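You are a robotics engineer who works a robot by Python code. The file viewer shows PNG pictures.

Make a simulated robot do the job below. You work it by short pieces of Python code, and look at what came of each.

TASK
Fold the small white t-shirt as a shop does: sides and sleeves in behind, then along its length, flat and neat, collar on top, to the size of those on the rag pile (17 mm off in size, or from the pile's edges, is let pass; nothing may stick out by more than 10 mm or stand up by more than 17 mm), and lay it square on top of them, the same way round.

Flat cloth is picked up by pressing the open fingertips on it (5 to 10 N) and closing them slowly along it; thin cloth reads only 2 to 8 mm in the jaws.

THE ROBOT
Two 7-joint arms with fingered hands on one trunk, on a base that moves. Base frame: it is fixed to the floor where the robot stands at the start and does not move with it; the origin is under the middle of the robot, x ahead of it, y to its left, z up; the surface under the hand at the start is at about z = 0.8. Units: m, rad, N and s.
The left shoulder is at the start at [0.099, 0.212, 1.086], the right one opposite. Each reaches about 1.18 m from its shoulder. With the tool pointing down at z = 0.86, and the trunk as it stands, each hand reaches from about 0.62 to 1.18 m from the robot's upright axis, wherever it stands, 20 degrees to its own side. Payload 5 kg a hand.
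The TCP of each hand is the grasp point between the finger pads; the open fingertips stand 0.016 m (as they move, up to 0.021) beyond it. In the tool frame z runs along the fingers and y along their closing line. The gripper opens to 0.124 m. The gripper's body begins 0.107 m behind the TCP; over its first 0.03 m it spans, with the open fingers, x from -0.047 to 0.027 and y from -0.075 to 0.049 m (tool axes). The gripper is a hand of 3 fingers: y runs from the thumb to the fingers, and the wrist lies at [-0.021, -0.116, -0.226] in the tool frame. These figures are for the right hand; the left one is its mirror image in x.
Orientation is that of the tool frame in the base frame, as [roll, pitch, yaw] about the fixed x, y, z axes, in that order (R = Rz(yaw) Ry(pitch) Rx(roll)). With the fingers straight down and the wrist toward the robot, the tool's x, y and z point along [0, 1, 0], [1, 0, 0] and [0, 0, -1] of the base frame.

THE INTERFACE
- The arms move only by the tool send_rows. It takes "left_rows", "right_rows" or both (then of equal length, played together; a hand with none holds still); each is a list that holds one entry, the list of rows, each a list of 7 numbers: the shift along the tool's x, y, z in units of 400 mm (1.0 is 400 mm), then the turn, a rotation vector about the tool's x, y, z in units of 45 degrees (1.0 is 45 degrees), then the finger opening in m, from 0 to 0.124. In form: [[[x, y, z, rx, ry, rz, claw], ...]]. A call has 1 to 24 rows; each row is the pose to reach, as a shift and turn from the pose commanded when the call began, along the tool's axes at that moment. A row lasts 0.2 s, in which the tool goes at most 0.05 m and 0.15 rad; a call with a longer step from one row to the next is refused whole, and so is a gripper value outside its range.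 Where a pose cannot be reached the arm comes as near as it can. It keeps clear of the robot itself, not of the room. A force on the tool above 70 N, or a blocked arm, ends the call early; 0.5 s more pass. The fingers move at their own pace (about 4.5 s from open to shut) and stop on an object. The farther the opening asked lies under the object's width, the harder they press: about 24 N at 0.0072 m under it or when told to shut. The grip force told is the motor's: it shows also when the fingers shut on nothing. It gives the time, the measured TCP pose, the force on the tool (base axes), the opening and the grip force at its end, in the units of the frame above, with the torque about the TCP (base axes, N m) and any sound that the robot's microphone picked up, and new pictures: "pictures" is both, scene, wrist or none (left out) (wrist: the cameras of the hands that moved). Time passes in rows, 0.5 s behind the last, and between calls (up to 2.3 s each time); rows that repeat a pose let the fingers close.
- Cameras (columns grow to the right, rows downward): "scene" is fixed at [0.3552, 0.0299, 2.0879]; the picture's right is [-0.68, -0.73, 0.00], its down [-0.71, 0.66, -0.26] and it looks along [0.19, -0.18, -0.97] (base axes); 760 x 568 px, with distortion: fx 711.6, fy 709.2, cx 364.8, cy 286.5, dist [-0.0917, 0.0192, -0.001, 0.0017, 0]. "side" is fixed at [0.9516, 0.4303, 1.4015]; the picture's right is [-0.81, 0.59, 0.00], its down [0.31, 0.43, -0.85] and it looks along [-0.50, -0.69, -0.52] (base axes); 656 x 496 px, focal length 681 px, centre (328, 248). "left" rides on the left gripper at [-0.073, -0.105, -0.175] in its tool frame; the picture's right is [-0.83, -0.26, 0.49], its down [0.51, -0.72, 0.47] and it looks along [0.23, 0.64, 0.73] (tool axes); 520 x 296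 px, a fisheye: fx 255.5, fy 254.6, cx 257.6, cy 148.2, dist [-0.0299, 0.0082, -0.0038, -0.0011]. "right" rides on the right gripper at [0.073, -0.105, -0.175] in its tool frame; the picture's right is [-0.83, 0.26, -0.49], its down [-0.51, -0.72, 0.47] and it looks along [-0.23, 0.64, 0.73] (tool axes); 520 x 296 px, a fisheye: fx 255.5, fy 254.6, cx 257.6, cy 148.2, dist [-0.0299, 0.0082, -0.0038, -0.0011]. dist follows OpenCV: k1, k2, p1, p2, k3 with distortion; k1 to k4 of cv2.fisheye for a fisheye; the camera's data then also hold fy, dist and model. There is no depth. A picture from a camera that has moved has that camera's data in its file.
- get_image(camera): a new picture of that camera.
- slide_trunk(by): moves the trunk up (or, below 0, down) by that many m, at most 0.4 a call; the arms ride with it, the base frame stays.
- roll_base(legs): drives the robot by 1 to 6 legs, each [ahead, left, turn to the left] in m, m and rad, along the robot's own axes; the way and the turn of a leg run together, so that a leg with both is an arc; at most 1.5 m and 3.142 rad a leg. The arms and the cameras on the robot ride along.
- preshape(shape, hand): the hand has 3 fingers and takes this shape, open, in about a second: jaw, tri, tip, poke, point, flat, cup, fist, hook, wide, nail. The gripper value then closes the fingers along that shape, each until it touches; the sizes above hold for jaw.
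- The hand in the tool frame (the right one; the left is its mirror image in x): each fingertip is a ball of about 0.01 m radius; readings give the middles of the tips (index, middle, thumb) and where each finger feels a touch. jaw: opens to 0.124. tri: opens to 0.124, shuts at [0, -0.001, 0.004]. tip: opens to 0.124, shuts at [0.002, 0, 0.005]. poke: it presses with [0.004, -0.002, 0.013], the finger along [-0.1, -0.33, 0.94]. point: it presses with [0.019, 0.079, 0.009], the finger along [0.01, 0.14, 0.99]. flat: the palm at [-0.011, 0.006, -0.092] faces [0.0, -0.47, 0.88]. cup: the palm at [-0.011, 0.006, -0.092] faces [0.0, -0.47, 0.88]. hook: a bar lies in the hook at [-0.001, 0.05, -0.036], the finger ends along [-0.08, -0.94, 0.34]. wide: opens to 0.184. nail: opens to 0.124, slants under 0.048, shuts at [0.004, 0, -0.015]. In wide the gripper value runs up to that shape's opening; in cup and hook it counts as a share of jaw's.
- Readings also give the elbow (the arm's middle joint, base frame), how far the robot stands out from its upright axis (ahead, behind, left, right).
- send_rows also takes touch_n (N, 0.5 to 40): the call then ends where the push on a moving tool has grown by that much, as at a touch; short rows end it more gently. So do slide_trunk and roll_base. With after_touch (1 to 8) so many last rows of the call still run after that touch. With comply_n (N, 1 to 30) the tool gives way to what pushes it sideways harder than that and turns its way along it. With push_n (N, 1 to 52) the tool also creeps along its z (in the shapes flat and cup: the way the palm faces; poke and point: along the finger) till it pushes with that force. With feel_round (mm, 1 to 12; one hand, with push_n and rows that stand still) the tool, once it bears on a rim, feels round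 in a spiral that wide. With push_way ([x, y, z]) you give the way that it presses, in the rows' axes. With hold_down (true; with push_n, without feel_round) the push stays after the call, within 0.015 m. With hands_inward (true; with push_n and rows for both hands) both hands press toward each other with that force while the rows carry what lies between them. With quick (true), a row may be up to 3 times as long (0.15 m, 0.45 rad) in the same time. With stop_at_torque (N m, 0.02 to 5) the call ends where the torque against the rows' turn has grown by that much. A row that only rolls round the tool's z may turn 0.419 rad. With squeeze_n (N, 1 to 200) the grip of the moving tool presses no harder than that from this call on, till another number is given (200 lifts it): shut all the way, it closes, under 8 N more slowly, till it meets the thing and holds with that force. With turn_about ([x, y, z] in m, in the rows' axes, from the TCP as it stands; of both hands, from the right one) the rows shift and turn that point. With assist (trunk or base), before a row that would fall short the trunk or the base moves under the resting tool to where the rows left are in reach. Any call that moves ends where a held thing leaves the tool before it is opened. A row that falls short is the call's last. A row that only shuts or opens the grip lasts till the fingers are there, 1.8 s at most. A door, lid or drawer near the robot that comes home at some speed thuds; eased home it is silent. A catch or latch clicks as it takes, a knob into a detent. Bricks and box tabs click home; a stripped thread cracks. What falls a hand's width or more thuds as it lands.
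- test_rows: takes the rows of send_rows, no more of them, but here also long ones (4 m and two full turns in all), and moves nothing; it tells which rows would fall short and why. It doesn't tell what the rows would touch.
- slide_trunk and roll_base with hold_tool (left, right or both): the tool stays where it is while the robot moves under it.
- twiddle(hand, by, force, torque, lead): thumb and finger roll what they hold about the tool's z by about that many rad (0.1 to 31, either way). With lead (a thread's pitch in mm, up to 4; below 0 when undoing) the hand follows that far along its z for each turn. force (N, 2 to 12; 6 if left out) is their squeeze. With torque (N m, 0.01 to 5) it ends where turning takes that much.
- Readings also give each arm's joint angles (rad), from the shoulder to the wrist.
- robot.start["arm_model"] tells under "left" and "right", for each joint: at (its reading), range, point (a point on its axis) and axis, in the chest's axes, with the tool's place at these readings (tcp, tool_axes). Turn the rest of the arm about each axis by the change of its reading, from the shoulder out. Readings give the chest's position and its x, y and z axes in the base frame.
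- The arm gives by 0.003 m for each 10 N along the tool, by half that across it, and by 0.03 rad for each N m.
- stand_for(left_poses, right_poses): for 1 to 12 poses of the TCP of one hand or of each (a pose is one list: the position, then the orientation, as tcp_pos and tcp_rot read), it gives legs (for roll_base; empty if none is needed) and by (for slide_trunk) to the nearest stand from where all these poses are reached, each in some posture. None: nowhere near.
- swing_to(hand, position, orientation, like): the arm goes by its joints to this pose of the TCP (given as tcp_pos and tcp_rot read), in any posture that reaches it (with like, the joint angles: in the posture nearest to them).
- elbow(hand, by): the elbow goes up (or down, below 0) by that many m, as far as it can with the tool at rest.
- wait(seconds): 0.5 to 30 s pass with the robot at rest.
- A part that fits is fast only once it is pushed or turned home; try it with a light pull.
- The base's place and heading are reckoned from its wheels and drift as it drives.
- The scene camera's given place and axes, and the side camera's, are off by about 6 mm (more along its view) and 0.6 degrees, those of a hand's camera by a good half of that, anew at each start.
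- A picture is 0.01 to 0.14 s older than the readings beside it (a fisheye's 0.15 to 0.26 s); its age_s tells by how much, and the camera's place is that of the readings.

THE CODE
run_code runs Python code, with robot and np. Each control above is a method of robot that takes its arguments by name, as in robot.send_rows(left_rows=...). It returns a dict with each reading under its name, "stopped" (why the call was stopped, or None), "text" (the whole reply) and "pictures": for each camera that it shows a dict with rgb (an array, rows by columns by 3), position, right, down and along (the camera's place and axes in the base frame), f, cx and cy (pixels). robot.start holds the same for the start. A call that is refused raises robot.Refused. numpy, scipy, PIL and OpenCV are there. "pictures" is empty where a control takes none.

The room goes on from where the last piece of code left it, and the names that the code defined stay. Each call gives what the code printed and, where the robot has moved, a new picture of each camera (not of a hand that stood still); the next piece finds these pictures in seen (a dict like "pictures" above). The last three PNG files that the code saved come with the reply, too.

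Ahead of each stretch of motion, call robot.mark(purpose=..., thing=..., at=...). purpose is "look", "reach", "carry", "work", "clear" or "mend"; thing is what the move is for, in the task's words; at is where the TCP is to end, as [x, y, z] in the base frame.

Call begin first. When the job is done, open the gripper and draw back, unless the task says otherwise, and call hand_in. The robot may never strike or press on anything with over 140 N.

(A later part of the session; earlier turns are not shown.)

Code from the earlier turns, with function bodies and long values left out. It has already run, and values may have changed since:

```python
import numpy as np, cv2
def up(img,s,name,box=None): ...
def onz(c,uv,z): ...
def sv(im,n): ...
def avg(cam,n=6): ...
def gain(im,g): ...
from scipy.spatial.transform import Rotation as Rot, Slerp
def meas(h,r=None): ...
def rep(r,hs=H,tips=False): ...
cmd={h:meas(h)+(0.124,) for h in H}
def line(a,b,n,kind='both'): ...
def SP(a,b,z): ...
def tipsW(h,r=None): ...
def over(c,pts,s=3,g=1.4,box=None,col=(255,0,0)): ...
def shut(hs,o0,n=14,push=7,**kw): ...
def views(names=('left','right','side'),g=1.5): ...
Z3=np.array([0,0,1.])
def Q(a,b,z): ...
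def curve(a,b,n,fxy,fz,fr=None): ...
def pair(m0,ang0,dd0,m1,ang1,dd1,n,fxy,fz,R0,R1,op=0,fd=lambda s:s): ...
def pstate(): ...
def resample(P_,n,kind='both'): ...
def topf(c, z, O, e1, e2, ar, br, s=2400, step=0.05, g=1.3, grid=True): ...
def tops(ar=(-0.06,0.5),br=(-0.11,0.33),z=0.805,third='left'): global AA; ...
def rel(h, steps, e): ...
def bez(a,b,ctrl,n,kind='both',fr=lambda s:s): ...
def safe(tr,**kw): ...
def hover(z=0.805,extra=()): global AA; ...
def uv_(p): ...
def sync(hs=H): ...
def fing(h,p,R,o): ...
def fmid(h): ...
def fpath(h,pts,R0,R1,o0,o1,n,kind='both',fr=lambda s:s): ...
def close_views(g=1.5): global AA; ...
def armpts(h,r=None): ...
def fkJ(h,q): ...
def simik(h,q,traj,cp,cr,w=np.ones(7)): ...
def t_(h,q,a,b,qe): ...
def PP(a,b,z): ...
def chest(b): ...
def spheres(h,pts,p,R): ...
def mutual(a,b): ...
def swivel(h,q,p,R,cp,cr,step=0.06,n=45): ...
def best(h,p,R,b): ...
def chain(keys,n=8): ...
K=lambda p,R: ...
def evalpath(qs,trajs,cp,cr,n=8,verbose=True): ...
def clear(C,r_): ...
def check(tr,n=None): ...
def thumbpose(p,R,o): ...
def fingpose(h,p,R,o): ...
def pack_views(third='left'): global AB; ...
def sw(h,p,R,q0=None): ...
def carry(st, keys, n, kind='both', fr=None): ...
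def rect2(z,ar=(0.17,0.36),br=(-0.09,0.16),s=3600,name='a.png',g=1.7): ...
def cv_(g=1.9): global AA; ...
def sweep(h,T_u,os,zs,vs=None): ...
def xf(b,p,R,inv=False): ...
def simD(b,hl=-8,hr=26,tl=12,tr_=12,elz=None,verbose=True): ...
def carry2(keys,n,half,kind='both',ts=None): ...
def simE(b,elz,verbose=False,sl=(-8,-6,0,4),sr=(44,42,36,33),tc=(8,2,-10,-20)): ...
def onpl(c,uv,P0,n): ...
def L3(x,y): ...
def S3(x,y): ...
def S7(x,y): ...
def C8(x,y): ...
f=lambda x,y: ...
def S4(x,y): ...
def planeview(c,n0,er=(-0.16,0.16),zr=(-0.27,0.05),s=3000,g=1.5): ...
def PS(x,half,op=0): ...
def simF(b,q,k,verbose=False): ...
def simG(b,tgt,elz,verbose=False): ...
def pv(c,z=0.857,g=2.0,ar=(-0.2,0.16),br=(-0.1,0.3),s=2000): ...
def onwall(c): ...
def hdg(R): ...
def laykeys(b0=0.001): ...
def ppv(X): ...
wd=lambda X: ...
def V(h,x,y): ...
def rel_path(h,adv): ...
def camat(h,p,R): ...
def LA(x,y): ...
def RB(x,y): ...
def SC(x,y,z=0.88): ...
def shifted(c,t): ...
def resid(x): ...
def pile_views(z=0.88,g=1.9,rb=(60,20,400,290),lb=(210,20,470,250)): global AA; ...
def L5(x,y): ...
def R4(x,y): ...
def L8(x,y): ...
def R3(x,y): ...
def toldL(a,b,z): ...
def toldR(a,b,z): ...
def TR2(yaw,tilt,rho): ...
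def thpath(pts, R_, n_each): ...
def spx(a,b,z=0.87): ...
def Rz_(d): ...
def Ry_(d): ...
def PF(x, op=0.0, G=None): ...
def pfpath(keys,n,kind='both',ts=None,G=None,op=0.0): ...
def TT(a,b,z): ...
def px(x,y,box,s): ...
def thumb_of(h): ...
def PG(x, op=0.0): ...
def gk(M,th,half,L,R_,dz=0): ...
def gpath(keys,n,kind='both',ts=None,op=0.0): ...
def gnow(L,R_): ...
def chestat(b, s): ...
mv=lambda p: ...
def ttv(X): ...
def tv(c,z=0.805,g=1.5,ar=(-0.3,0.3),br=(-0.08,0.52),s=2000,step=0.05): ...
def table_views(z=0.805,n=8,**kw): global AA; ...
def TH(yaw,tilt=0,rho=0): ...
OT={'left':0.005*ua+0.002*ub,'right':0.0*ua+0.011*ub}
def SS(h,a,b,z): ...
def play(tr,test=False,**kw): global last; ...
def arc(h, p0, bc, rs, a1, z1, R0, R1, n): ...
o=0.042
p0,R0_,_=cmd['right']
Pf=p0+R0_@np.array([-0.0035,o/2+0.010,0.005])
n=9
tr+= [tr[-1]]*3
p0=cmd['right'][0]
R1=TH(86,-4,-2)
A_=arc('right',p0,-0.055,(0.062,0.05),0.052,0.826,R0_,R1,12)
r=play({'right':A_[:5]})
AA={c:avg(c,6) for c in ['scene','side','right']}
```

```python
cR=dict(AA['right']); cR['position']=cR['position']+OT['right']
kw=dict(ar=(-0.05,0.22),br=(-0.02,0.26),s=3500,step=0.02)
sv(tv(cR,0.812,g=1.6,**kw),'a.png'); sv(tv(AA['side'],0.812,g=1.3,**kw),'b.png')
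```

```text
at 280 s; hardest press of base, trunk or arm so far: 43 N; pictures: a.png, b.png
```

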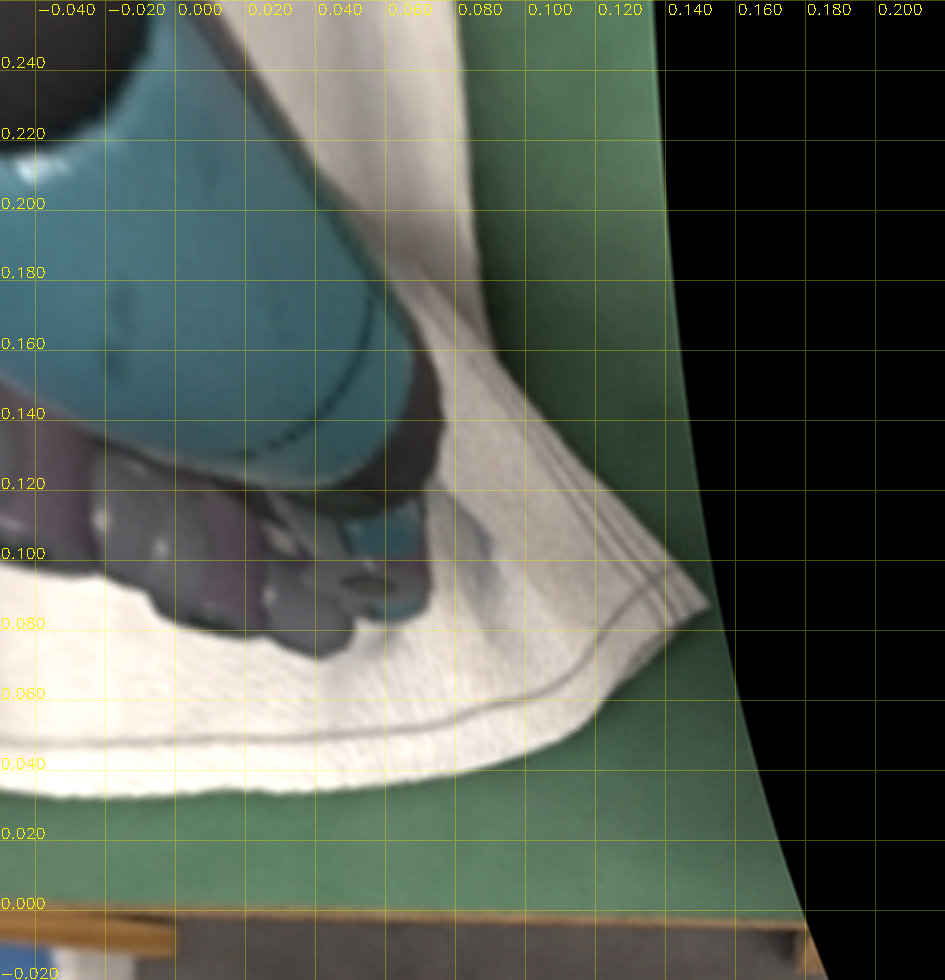

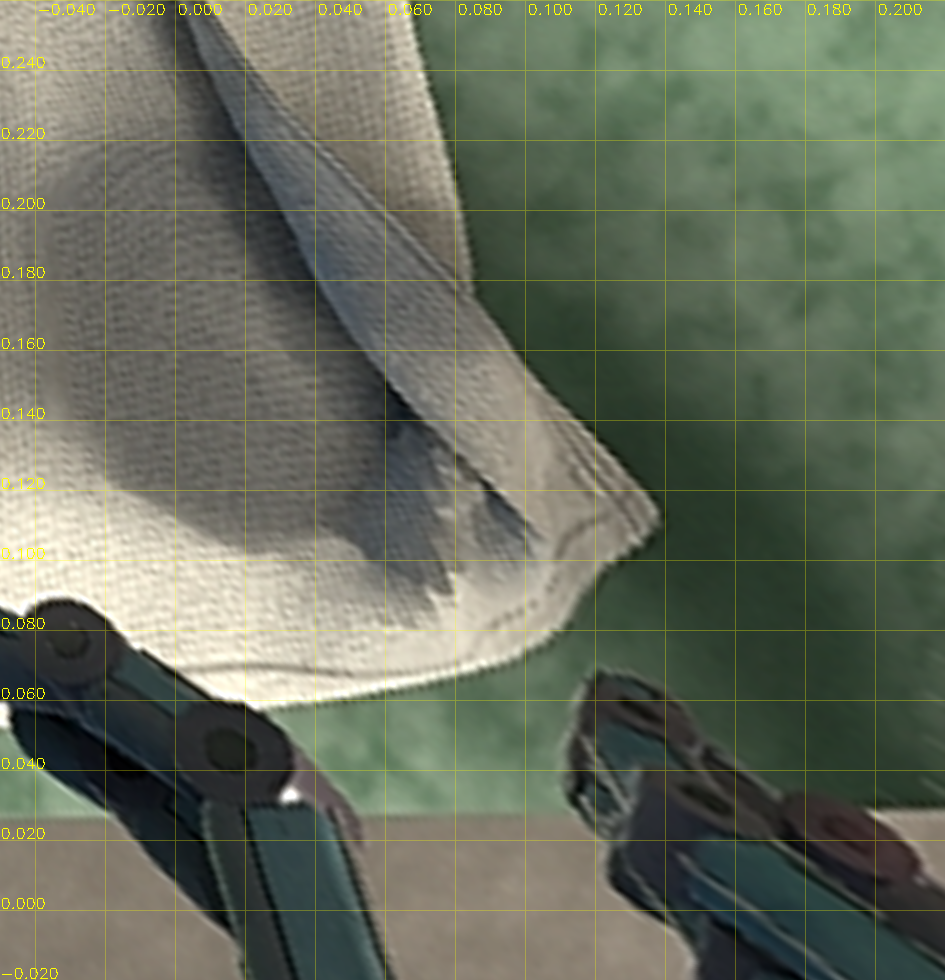

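```python
Rr=TH(92,3,-3); o=0.035
tgt=thumbpose(SS('right',0.087,-0.148,0.8135),Rr,o)
pre=(tgt[0]+Z3*0.02,Rr,o)
tr=bez(cmd['right'],pre,[pre[0]+Z3*0.035],7,fr=lambda s:min(1,1.3*s))
Rend=TH(122,-2,-6)
A_=arc('right',tgt[0],-0.055,(0.082,0.062),0.06,0.829,Rr,Rend,12)
print(check({'right':tr+[tgt]+A_}))
robot.mark(purpose='mend',thing='small white t-shirt',at=list(tgt[0]))
r=play({'right':tr})
r=play({'right':line(cmd['right'],(tgt[0]-Z3*0.006,Rr,o),7,'lin')},touch_n=4)
rep(r,['right'],True); print([ttv(x+OT['right']) for x in tipsW('right')])
AA={c:avg(c,6) for c in ['scene','side','right']}
sv(over(AA['right'],tipsW('right'),s=7,g=1.6,box=(200,110,340,275)),'a.png')
up(gain(AA['side']['rgb'],1.3),6,'b.png',(300,250,460,380))
```

```text
Lpanel Lwall Ltab Rwall Rtab mutual mgL mgR errL errR
0 [ 0.147  0.526  0.147  0.484  0.109  0.103  0.368  0.407 -0.    -0.001] [0.16 0.44 0.85] [ 0.11 -0.38  0.94]
[ 0.1465  0.5256  0.1467  0.484   0.1094  0.1032  0.3677  0.4066 -0.0001
 -0.0014]
t 283.5 stopped stopped in row 7 (right hand): the force on the tool changed by as much as was asked; the commanded pose now lies on the row's line, as far along as the tool got
  right [ 0.4293 -0.1735  0.8204] yaw 83.4 z [ 0.06   0.046 -0.997] F [0.1, -0.1, 0.7] op 0.0343 gf 0.2 [[0.0086, 0.0266, 0.0042], [-0.0152, 0.0276, 0.0044], [-0.0007, -0.0279, 0.0035]]
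   {"right joints allow a turn about the tool's z of": [3.491, -2.269], 'hardest press of base, trunk or arm so far': '43 N', 'stopped in row 7 (right hand)': "the force on the tool changed by as much as was asked; the commanded pose now lies on the row's line, as far along as the tool got"}
[array([ 0.0761, -0.0945,  0.8171]), array([ 0.0999, -0.0927,  0.8183]), array([ 0.0874, -0.1486,  0.8155])]
at 284 s; hardest press of base, trunk or arm so far: 43 N; pictures: scene, right, side, a.png, b.png
```

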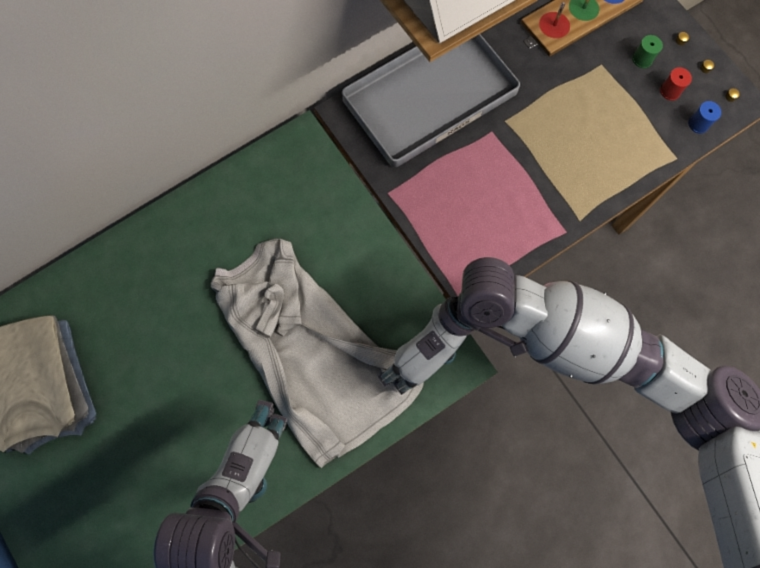

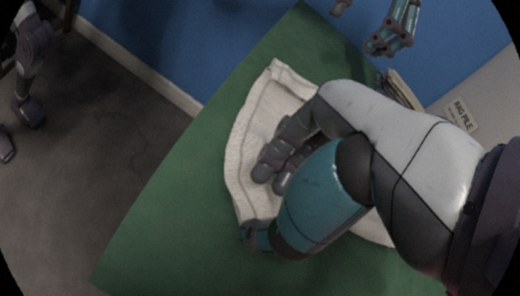

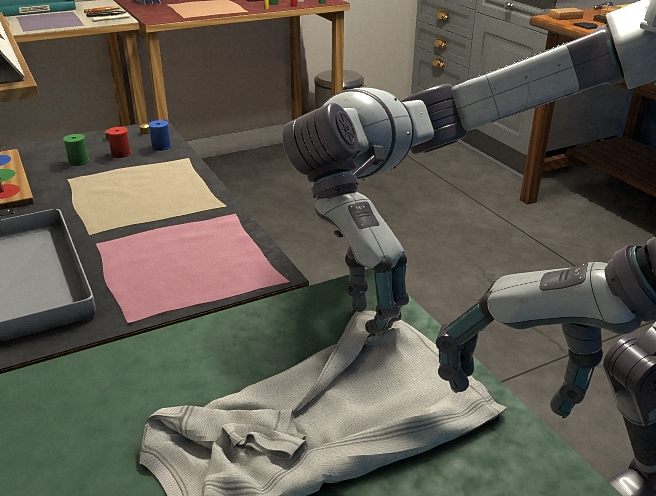

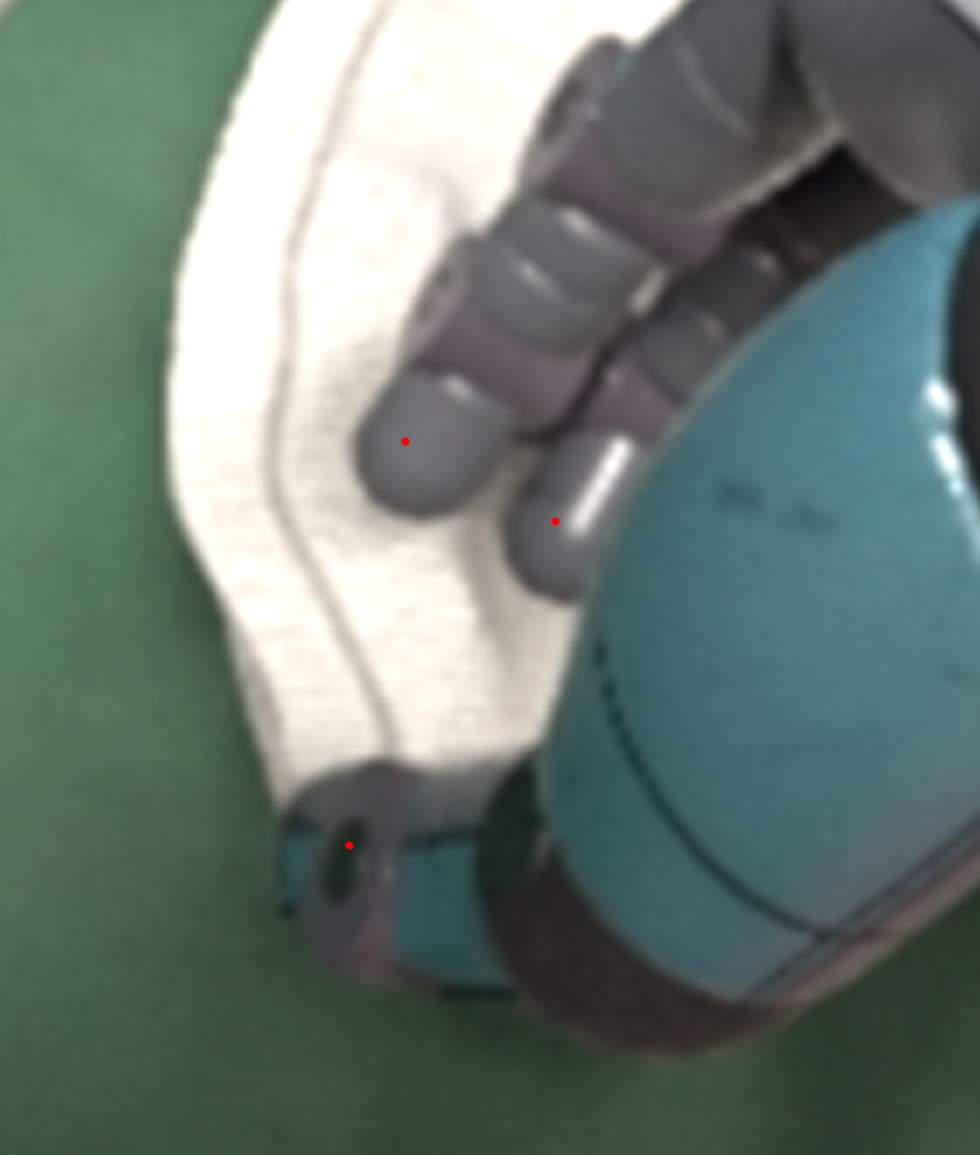

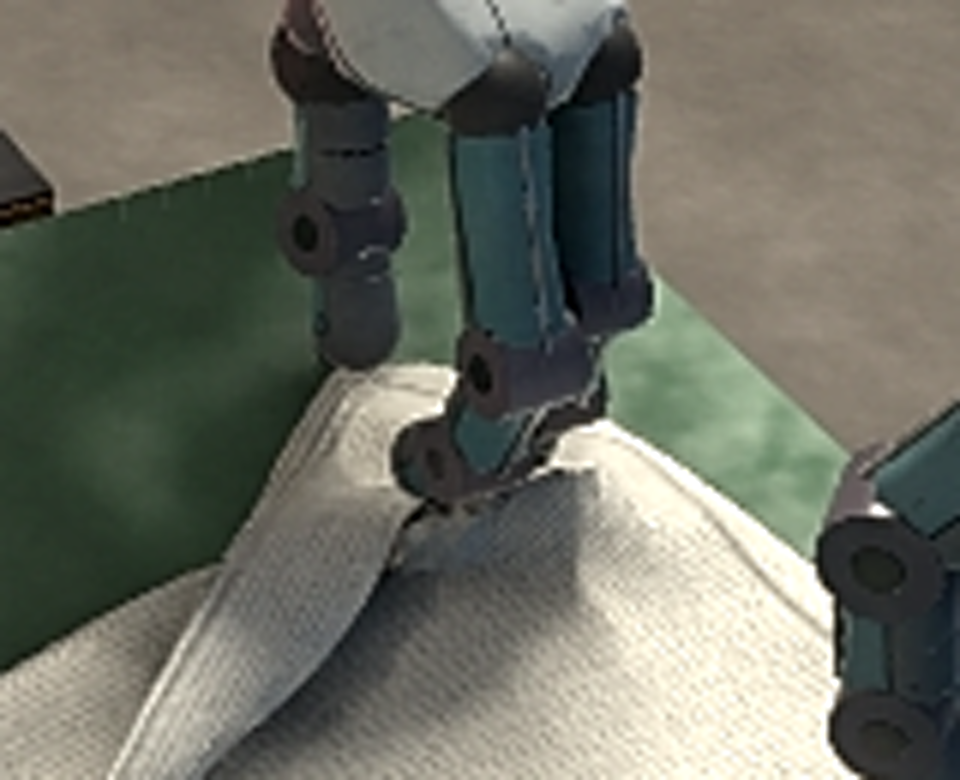

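```python
def shut2(hs,o0,n=10,push=7,pre=5,**kw):
    os=[o0]*pre+list(np.linspace(o0,0,n+1)[1:])+[0,0,0]
    return play({h:[(cmd[h][0],cmd[h][1],o) for o in os] for h in hs},push_n=push,**kw)
cmd['right']=(meas('right')[0],Rr,o)
r=shut2(['right'],o); rep(r,['right'],True); print([ttv(x+OT['right']) for x in tipsW('right')])
AA={c:avg(c,6) for c in ['scene','side','right']}
sv(over(AA['right'],tipsW('right'),s=7,g=1.6,box=(200,110,340,275)),'a.png')
up(gain(AA['side']['rgb'],1.3),6,'b.png',(300,250,460,380))
```

```text
t 288.7 stopped None
  right [ 0.43   -0.1726  0.8169] yaw 83.4 z [ 0.06   0.051 -0.997] F [0.9, 0.7, 7.3] op 0.0076 gf 23.7 [[0.0087, 0.012, 0.0045], [-0.0153, 0.0093, 0.0022], [0.0005, -0.0042, -0.0003]]
   {'left_mean force': [0.03, 0.21, 0.53], 'right_mean force': [0.11, 0.03, 6.15], "right joints allow a turn about the tool's z of": [3.491, -2.269], 'hardest press of base, trunk or arm so far': '43 N'}
[array([ 0.0771, -0.108 ,  0.8126]), array([ 0.1011, -0.11  ,  0.8161]), array([ 0.0857, -0.1242,  0.8169])]
at 289 s; hardest press of base, trunk or arm so far: 43 N; pictures: scene, right, side, a.png, b.png
```

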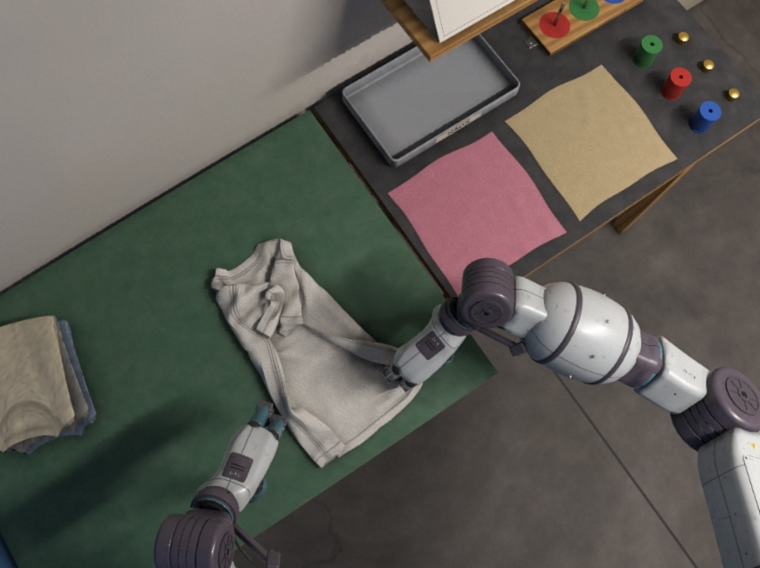

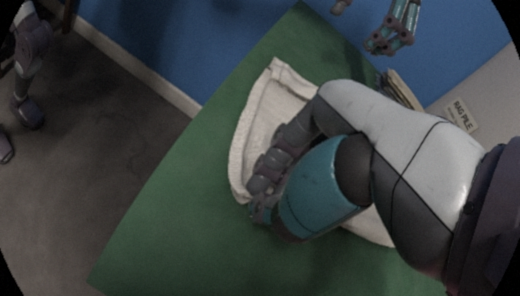

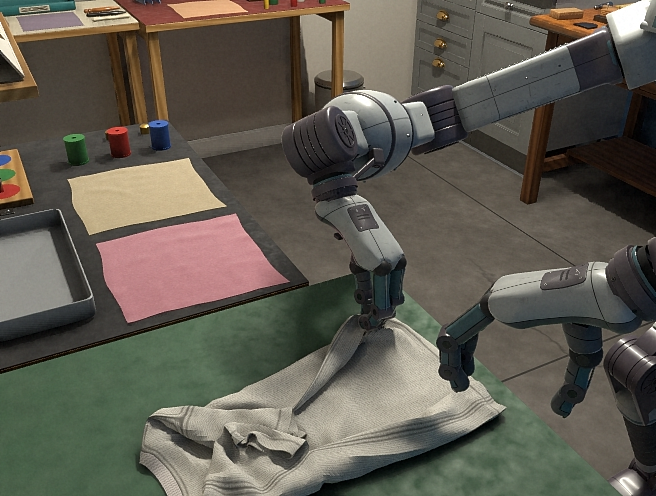

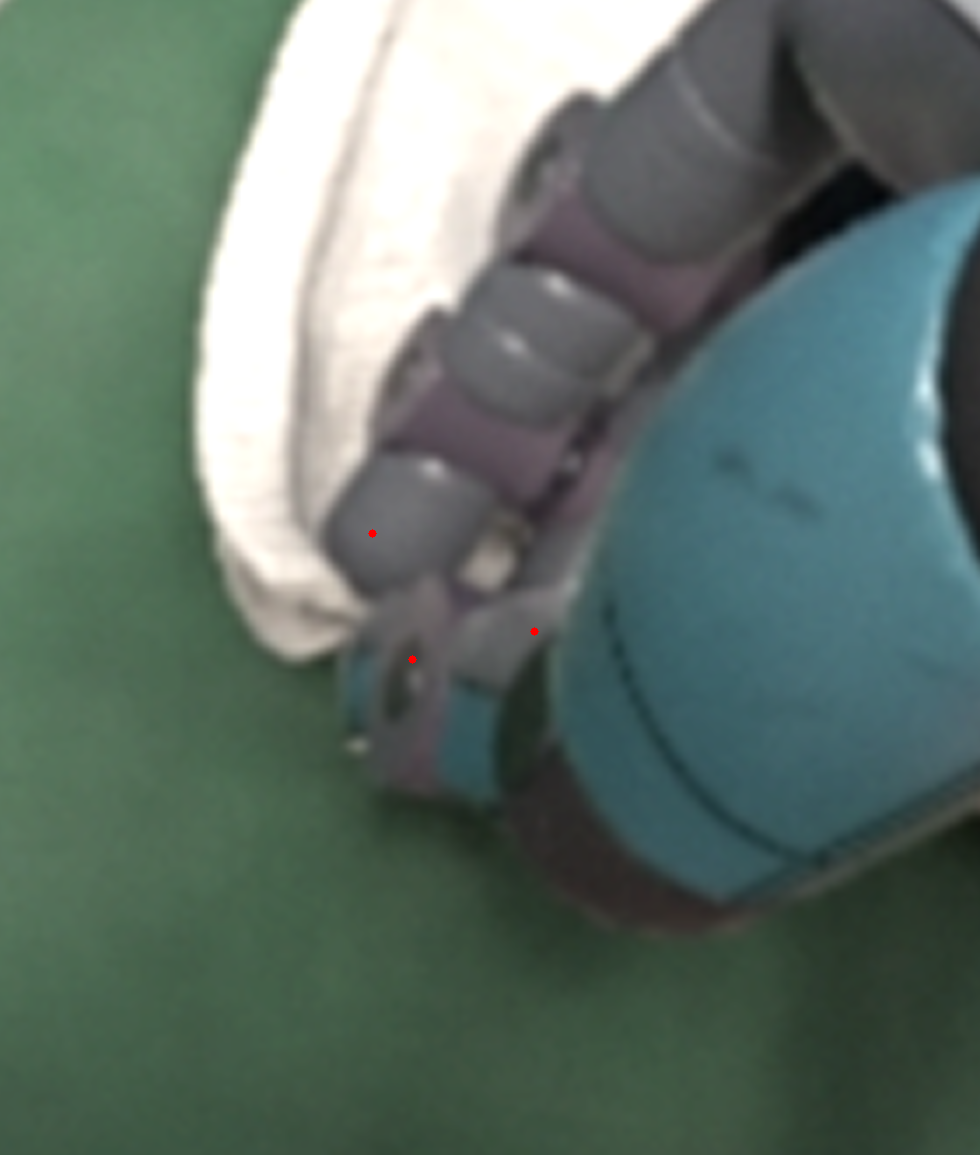

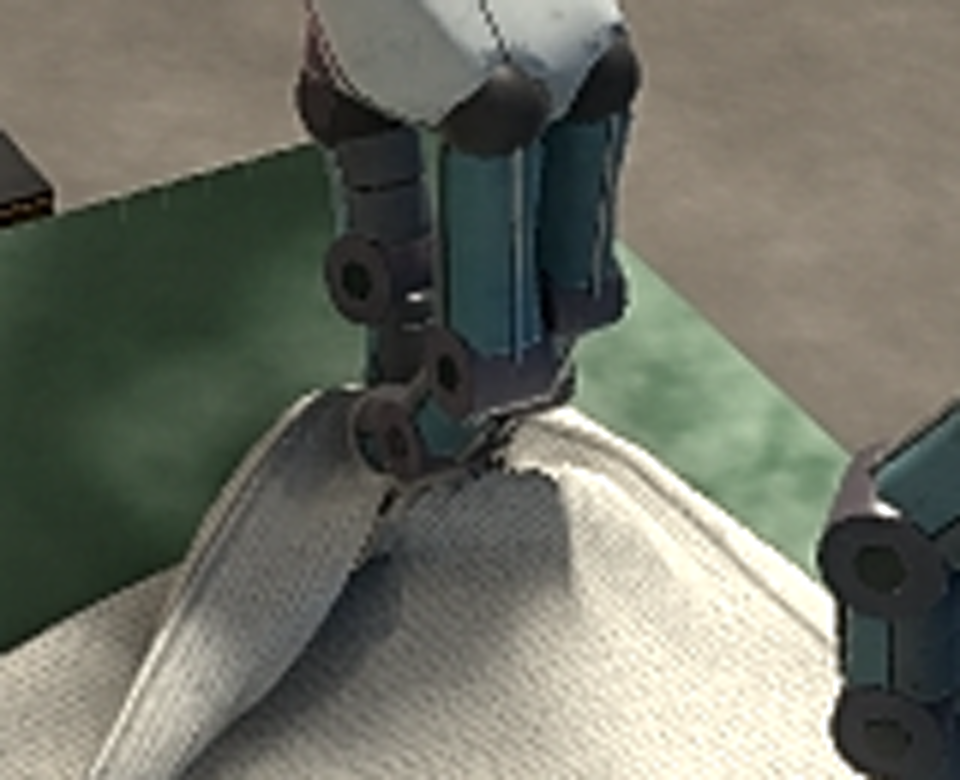

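```python
p0=cmd['right'][0]
A_=arc('right',p0,-0.055,(0.080,0.060),0.056,0.830,Rr,Rend,12)
for t in A_: print(ttv(t[0]+OT['right']))
robot.mark(purpose='work',thing='small white t-shirt',at=list(A_[-1][0]))
r=play({'right':A_[:9]}); rep(r,['right'])
AA={c:avg(c,6) for c in ['scene','side','right']}
sv(tv(AA['scene'],0.81,ar=(-0.22,0.22),br=(-0.05,0.5),s=2000),'a.png')
up(gain(AA['side']['rgb'],1.3),4,'b.png',(230,230,530,480))
sv(over(AA['right'],tipsW('right'),s=4,g=1.6,box=(120,40,400,295)),'c.png')
```

```text
[ 0.0845 -0.1221  0.8269]
[ 0.0825 -0.1215  0.8409]
[ 0.08   -0.1159  0.8572]
[ 0.0772 -0.1038  0.8732]
[ 0.0742 -0.0857  0.8855]
[ 0.071  -0.0636  0.8915]
[ 0.0679 -0.0412  0.888 ]
[ 0.0649 -0.0233  0.8763]
[ 0.0621 -0.0108  0.8629]
[ 0.0596 -0.0022  0.8501]
[0.0576 0.0027 0.8388]
[0.056 0.005 0.83 ]
t 291.1 stopped None
  right [ 0.4224 -0.0616  0.8594] yaw 107.0 z [ 0.096  0.013 -0.995] F [-0.1, -0.3, 0.4] op 0.0073 gf 23.7 
   {"right joints allow a turn about the tool's z of": [3.665, -2.094], 'hardest press of base, trunk or arm so far': '43 N'}
at 292 s; hardest press of base, trunk or arm so far: 43 N; pictures: scene, right, side, a.png, b.png, c.png
```

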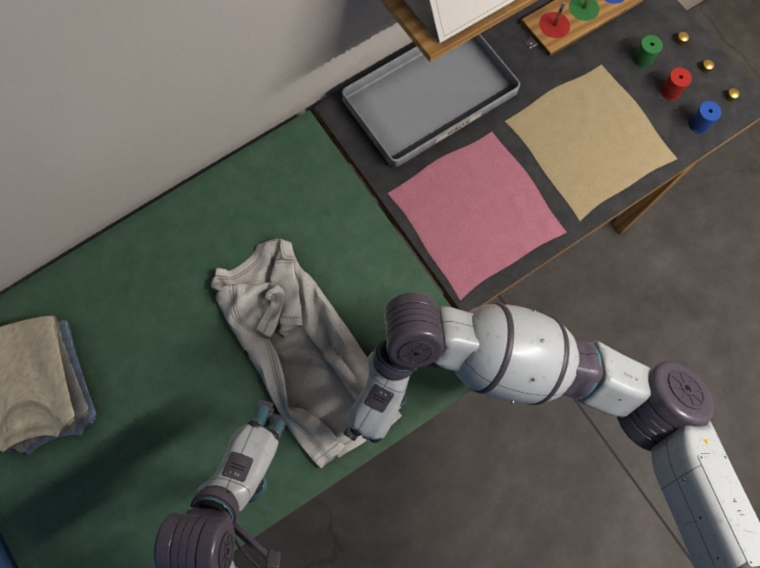

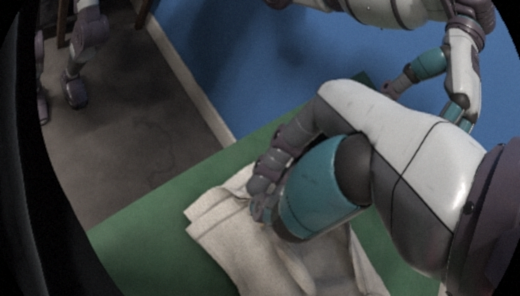

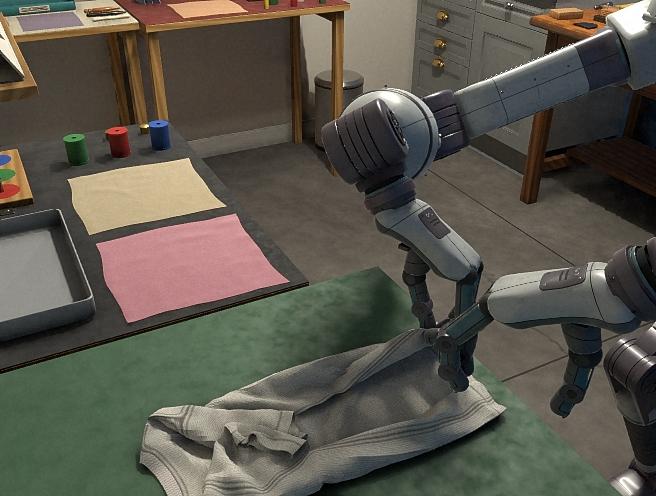

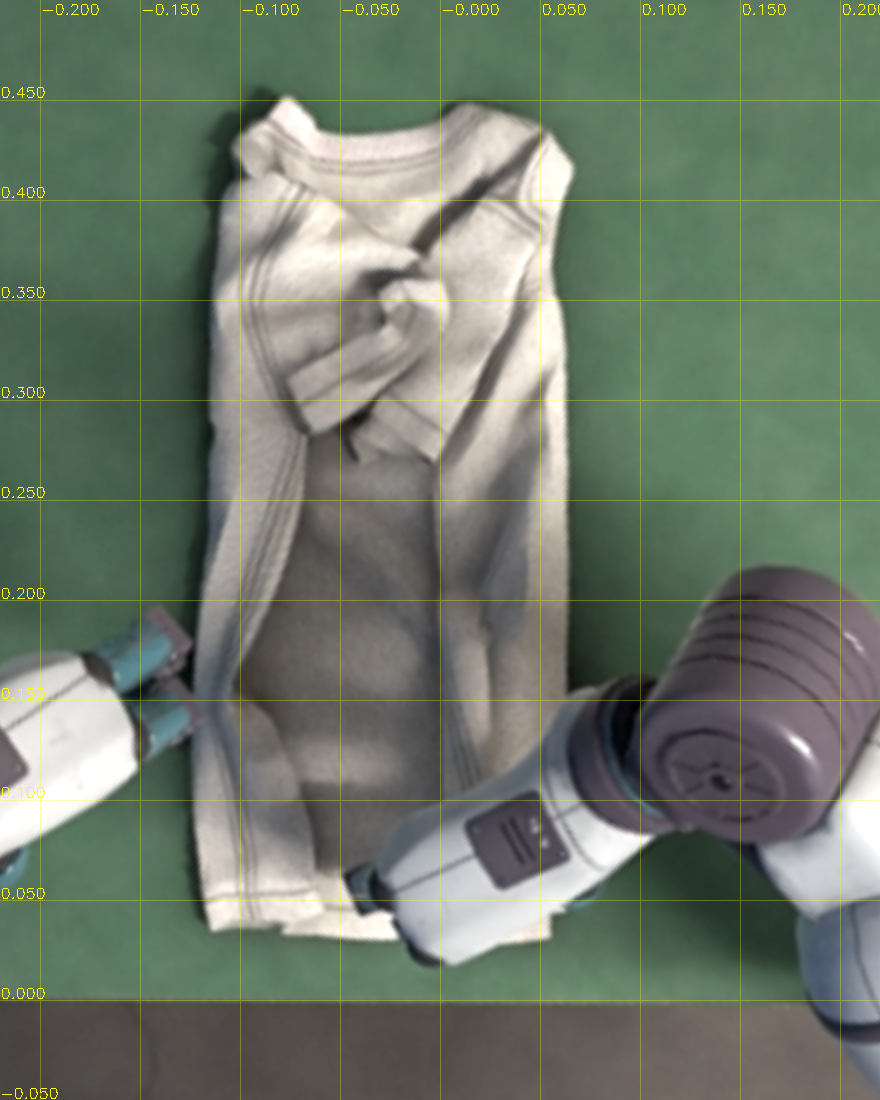

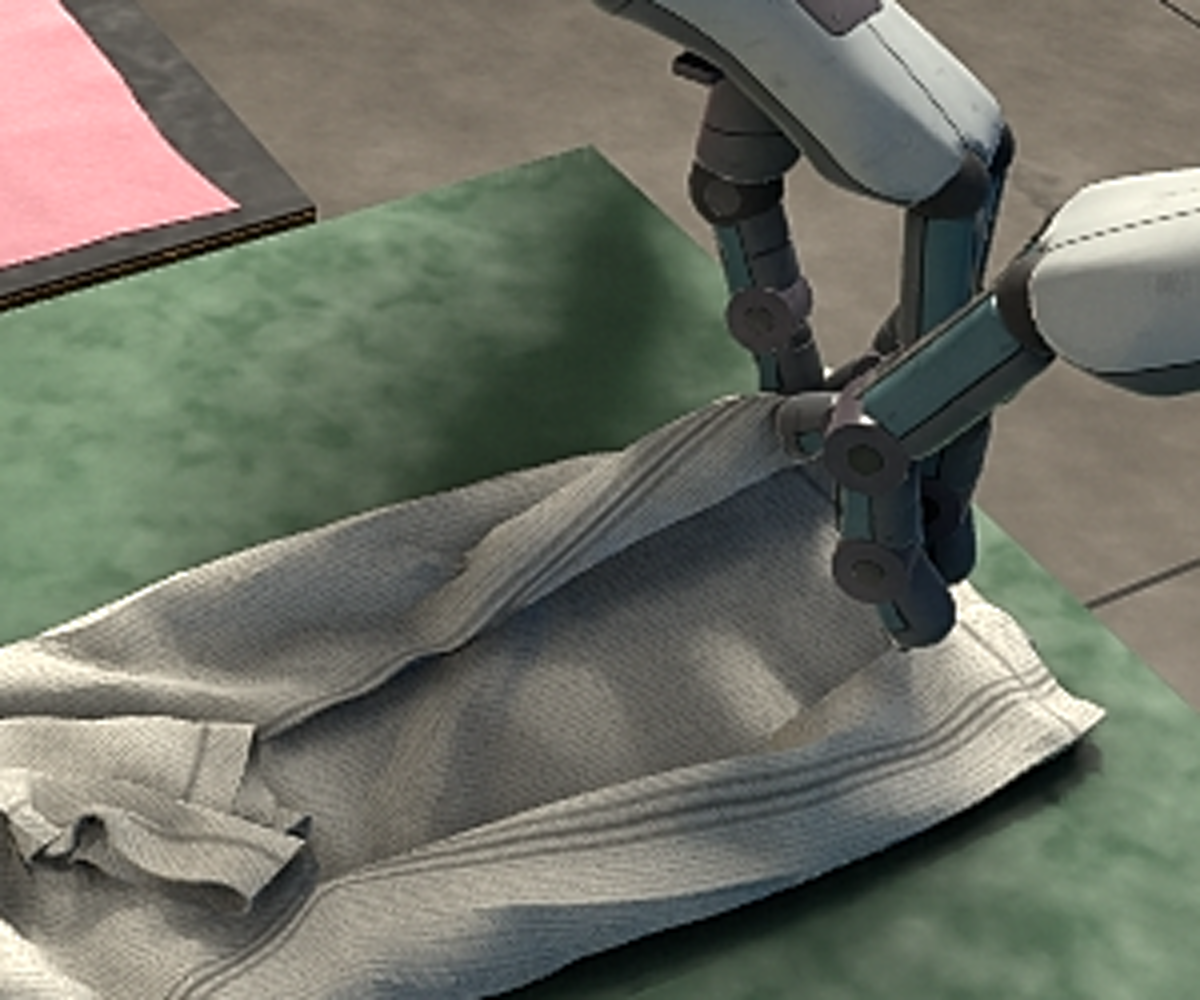

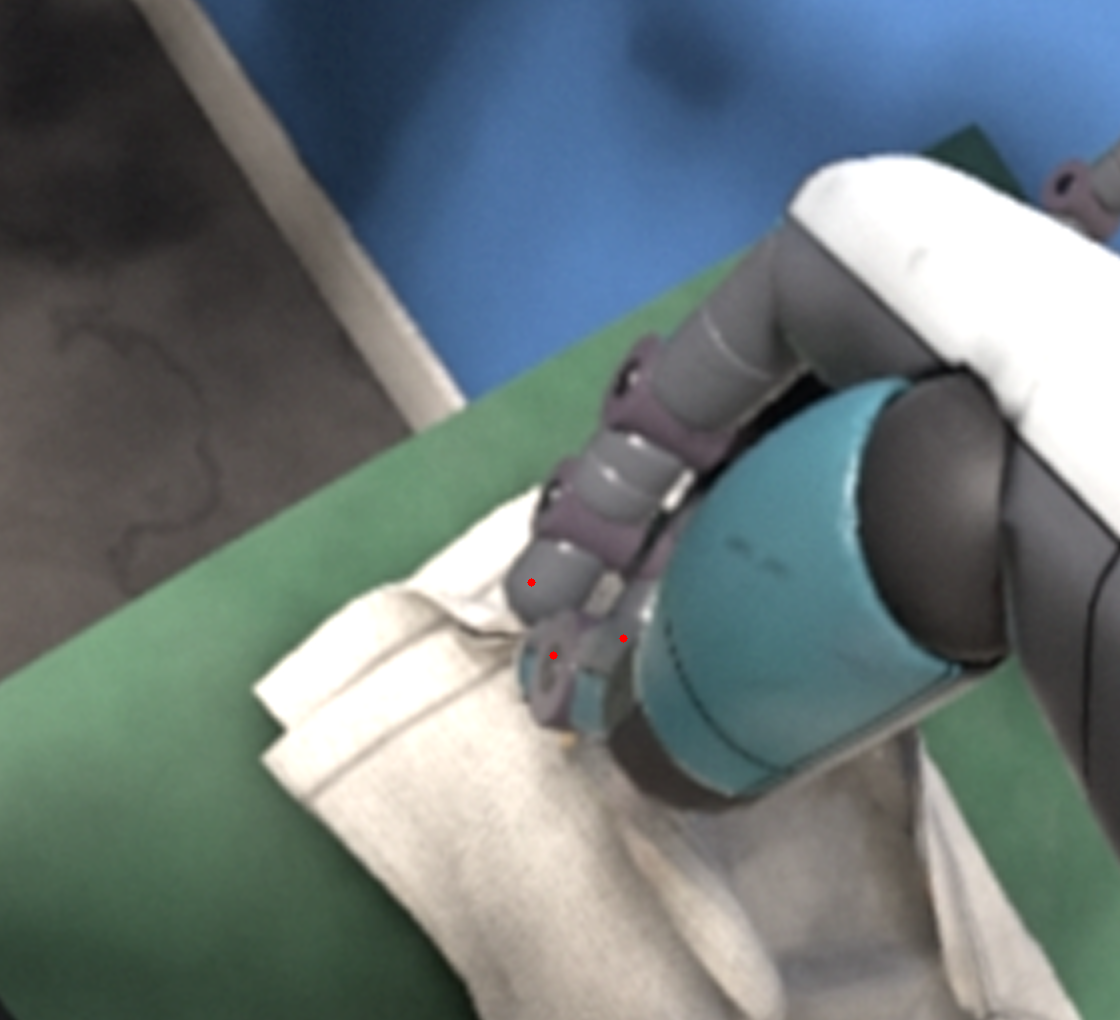

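```python
end=(SS('right',0.053,0.022,0.828),TH(122,-4,-6),0.0)
tr=bez(cmd['right'],end,[SS('right',0.055,0.015,0.85)],5,'out')
print(check({'right':tr}))
robot.mark(purpose='work',thing='small white t-shirt',at=list(end[0]))
r=play({'right':tr}); rep(r,['right'])
AA={c:avg(c,6) for c in ['scene','side','right']}
sv(tv(AA['scene'],0.81,ar=(-0.22,0.22),br=(-0.05,0.5),s=2000),'a.png')
up(gain(AA['side']['rgb'],1.3),4,'b.png',(230,230,530,480))
cR=dict(AA['right']); cR['position']=cR['position']+OT['right']
sv(tv(cR,0.812,g=1.6,ar=(-0.1,0.14),br=(-0.02,0.26),s=3500,step=0.02),'c.png')
```

```text
Lpanel Lwall Ltab Rwall Rtab mutual mgL mgR errL errR
0 [ 0.147  0.526  0.147  0.491  0.123  0.093  0.369  0.414 -0.    -0.   ] [0.16 0.44 0.85] [ 0.11 -0.37  0.94]
[ 0.1466  0.5256  0.1473  0.4911  0.1233  0.0934  0.3695  0.4143 -0.0001
 -0.0002]
t 293.5 stopped None
  right [ 0.4186 -0.0276  0.8241] yaw 113.0 z [ 0.127 -0.018 -0.992] F [0.0, 0.3, 0.4] op 0.0073 gf 23.9 
   {"right joints allow a turn about the tool's z of": [2.618, -1.396], 'hardest press of base, trunk or arm so far': '43 N'}
at 294 s; hardest press of base, trunk or arm so far: 43 N; pictures: scene, right, side, a.png, b.png, c.png
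```

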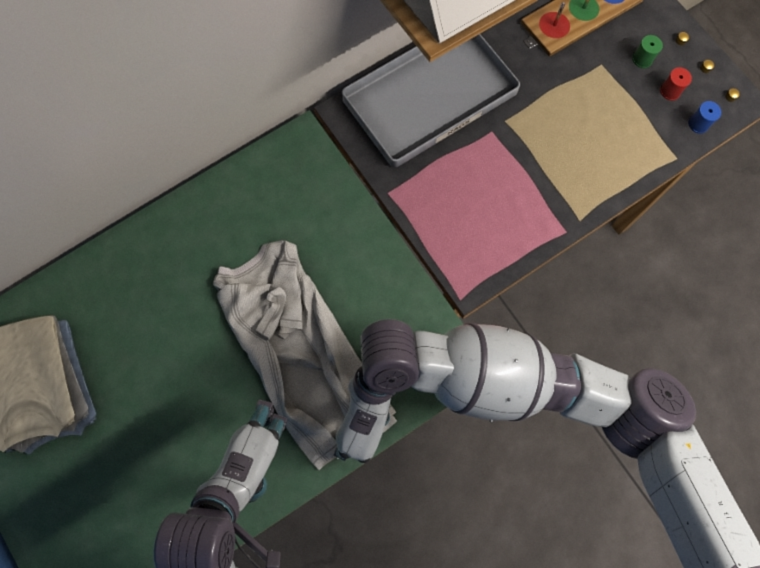

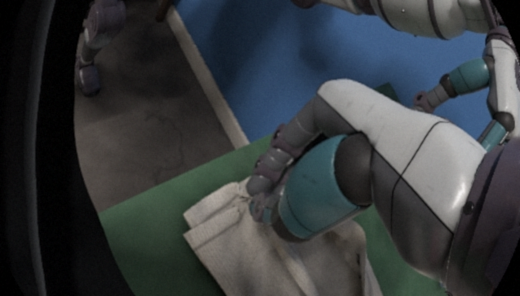

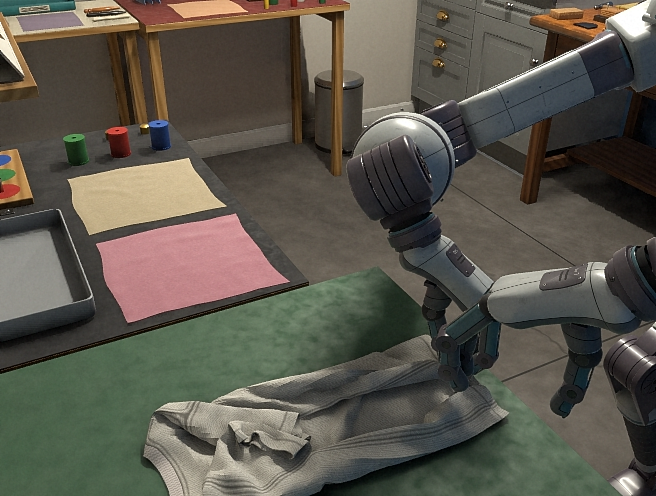

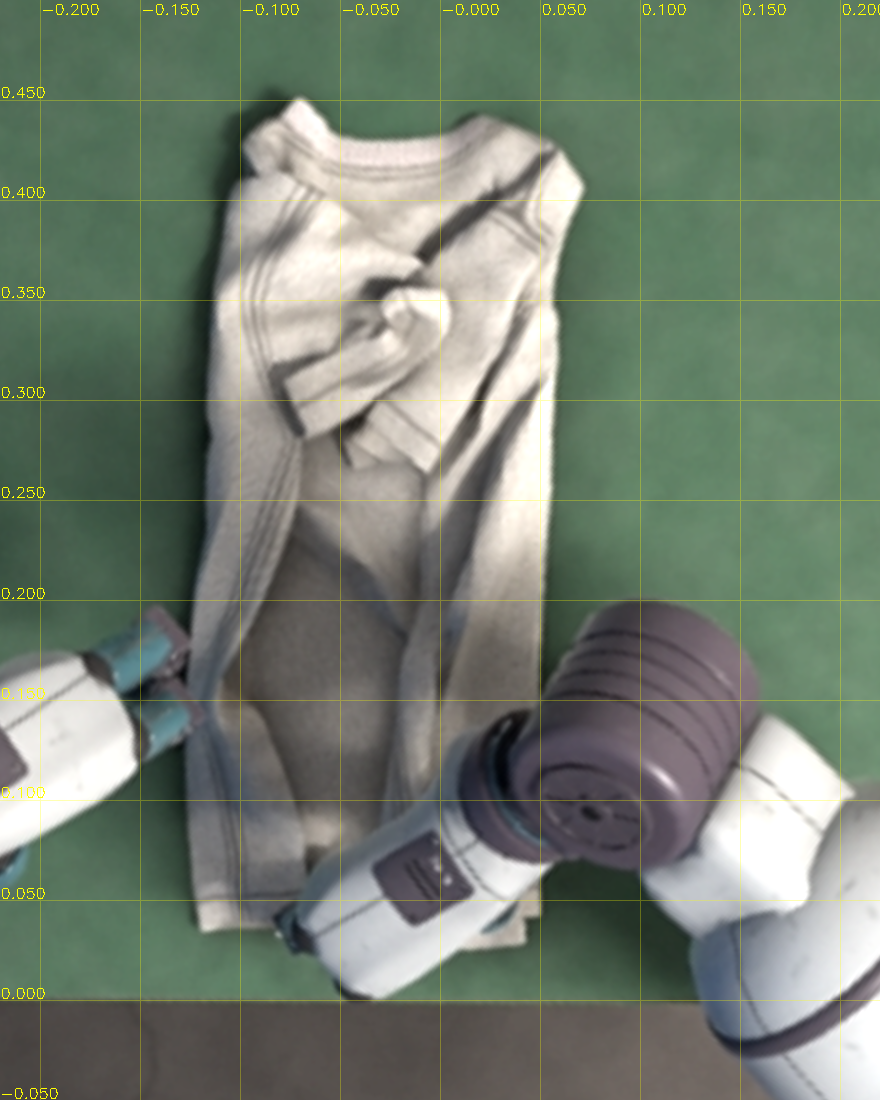

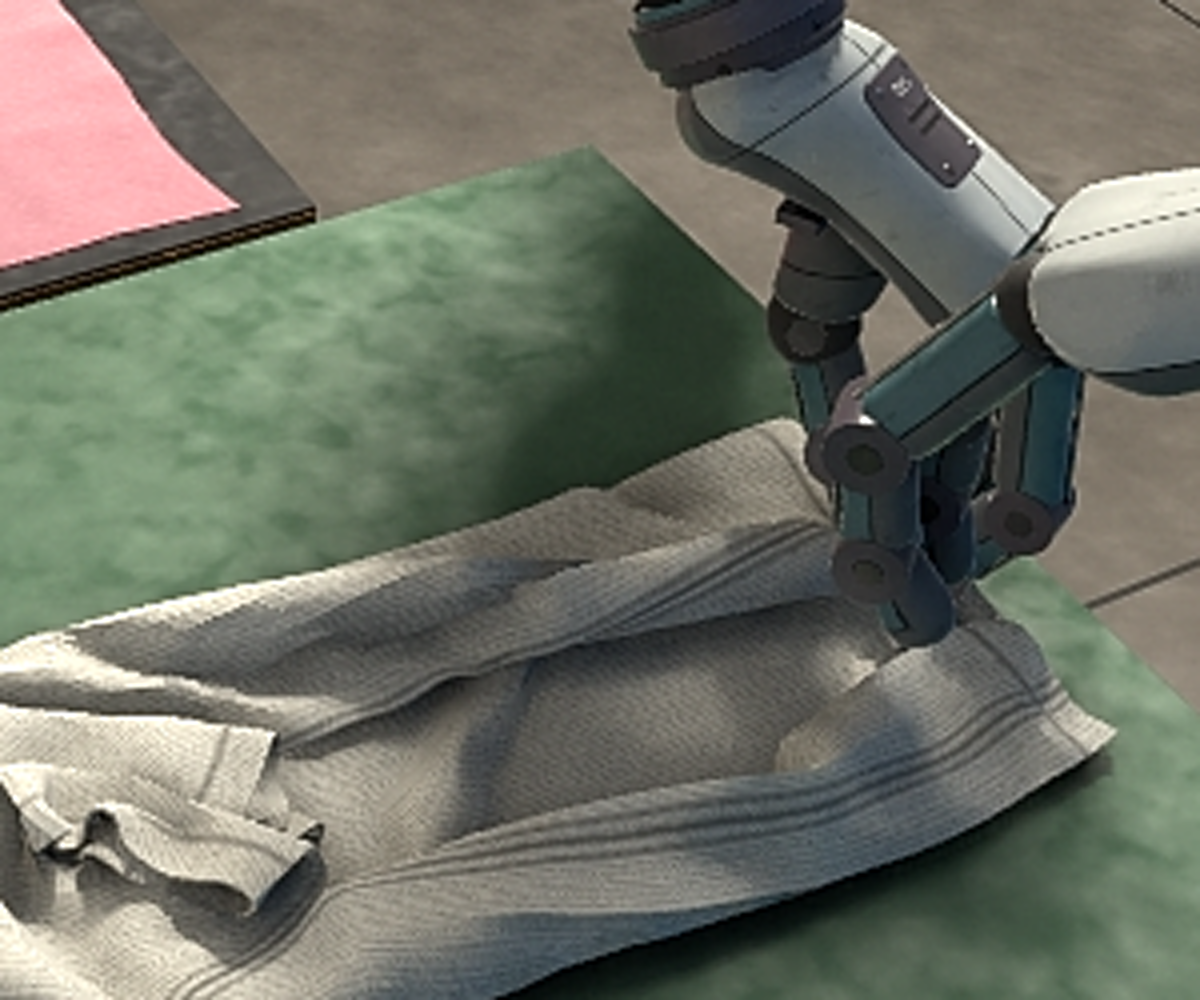

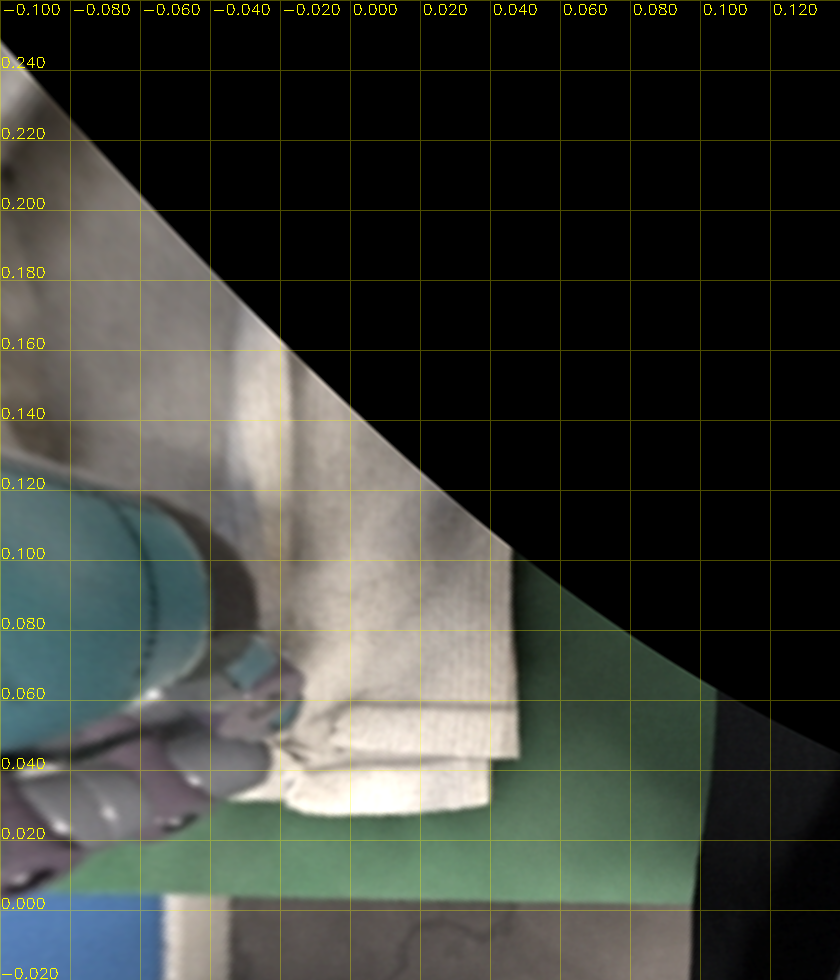

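```python
p,R,_=cmd['right']; th0=thumb_of('right'); yh=R[:,1].copy(); yh[2]=0; yh/=np.linalg.norm(yh)
R2=TH(120,8,-6)
sl=Slerp([0,1],Rot.from_matrix([R,R2]))
tr=[thumbpose(th0+Z3*0.001*i/4,sl(i/4).as_matrix(),0.008+0.022*i/4) for i in range(1,5)]
tr+=[thumbpose(th0+Z3*(0.002+0.002*i)+yh*0.008*i,R2,0.03) for i in range(1,4)]
upp=(SS('right',0.06,-0.07,0.915),TH(75,8,0),0.05)
tr+=bez(tr[-1],upp,[tr[-1][0]+Z3*0.06+yh*0.005],8)
print(check({'right':tr}))
robot.mark(purpose='clear',thing='small white t-shirt',at=list(upp[0]))
r=play({'right':tr}); rep(r,['right'])
AA={c:avg(c,6) for c in ['scene','side','right','left']}
sv(tv(AA['scene'],0.81,ar=(-0.22,0.22),br=(-0.05,0.5),s=2000),'a.png')
up(gain(AA['side']['rgb'],1.3),3,'b.png',(120,250,530,496))
sv(over(AA['right'],[],s=4,g=1.6,box=(120,40,400,295)),'c.png')
```

```text
Lpanel Lwall Ltab Rwall Rtab mutual mgL mgR errL errR
0 [ 0.147  0.526  0.147  0.48   0.101  0.081  0.369  0.42  -0.    -0.002] [0.16 0.44 0.85] [ 0.03 -0.47  0.94]
[ 0.1466  0.5256  0.1472  0.4801  0.1015  0.0813  0.3693  0.4205 -0.0001
 -0.0016]
t 297.0 stopped None
  right [ 0.412  -0.1204  0.9111] yaw 66.2 z [ 0.054  0.128 -0.99 ] F [0.0, 0.1, 0.0] op 0.0486 gf 0.1 
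   {"right joints allow a turn about the tool's z of": [3.142, -2.618], 'hardest press of base, trunk or arm so far': '43 N'}
at 297 s; hardest press of base, trunk or arm so far: 43 N; pictures: scene, right, side, a.png, b.png, c.png
```

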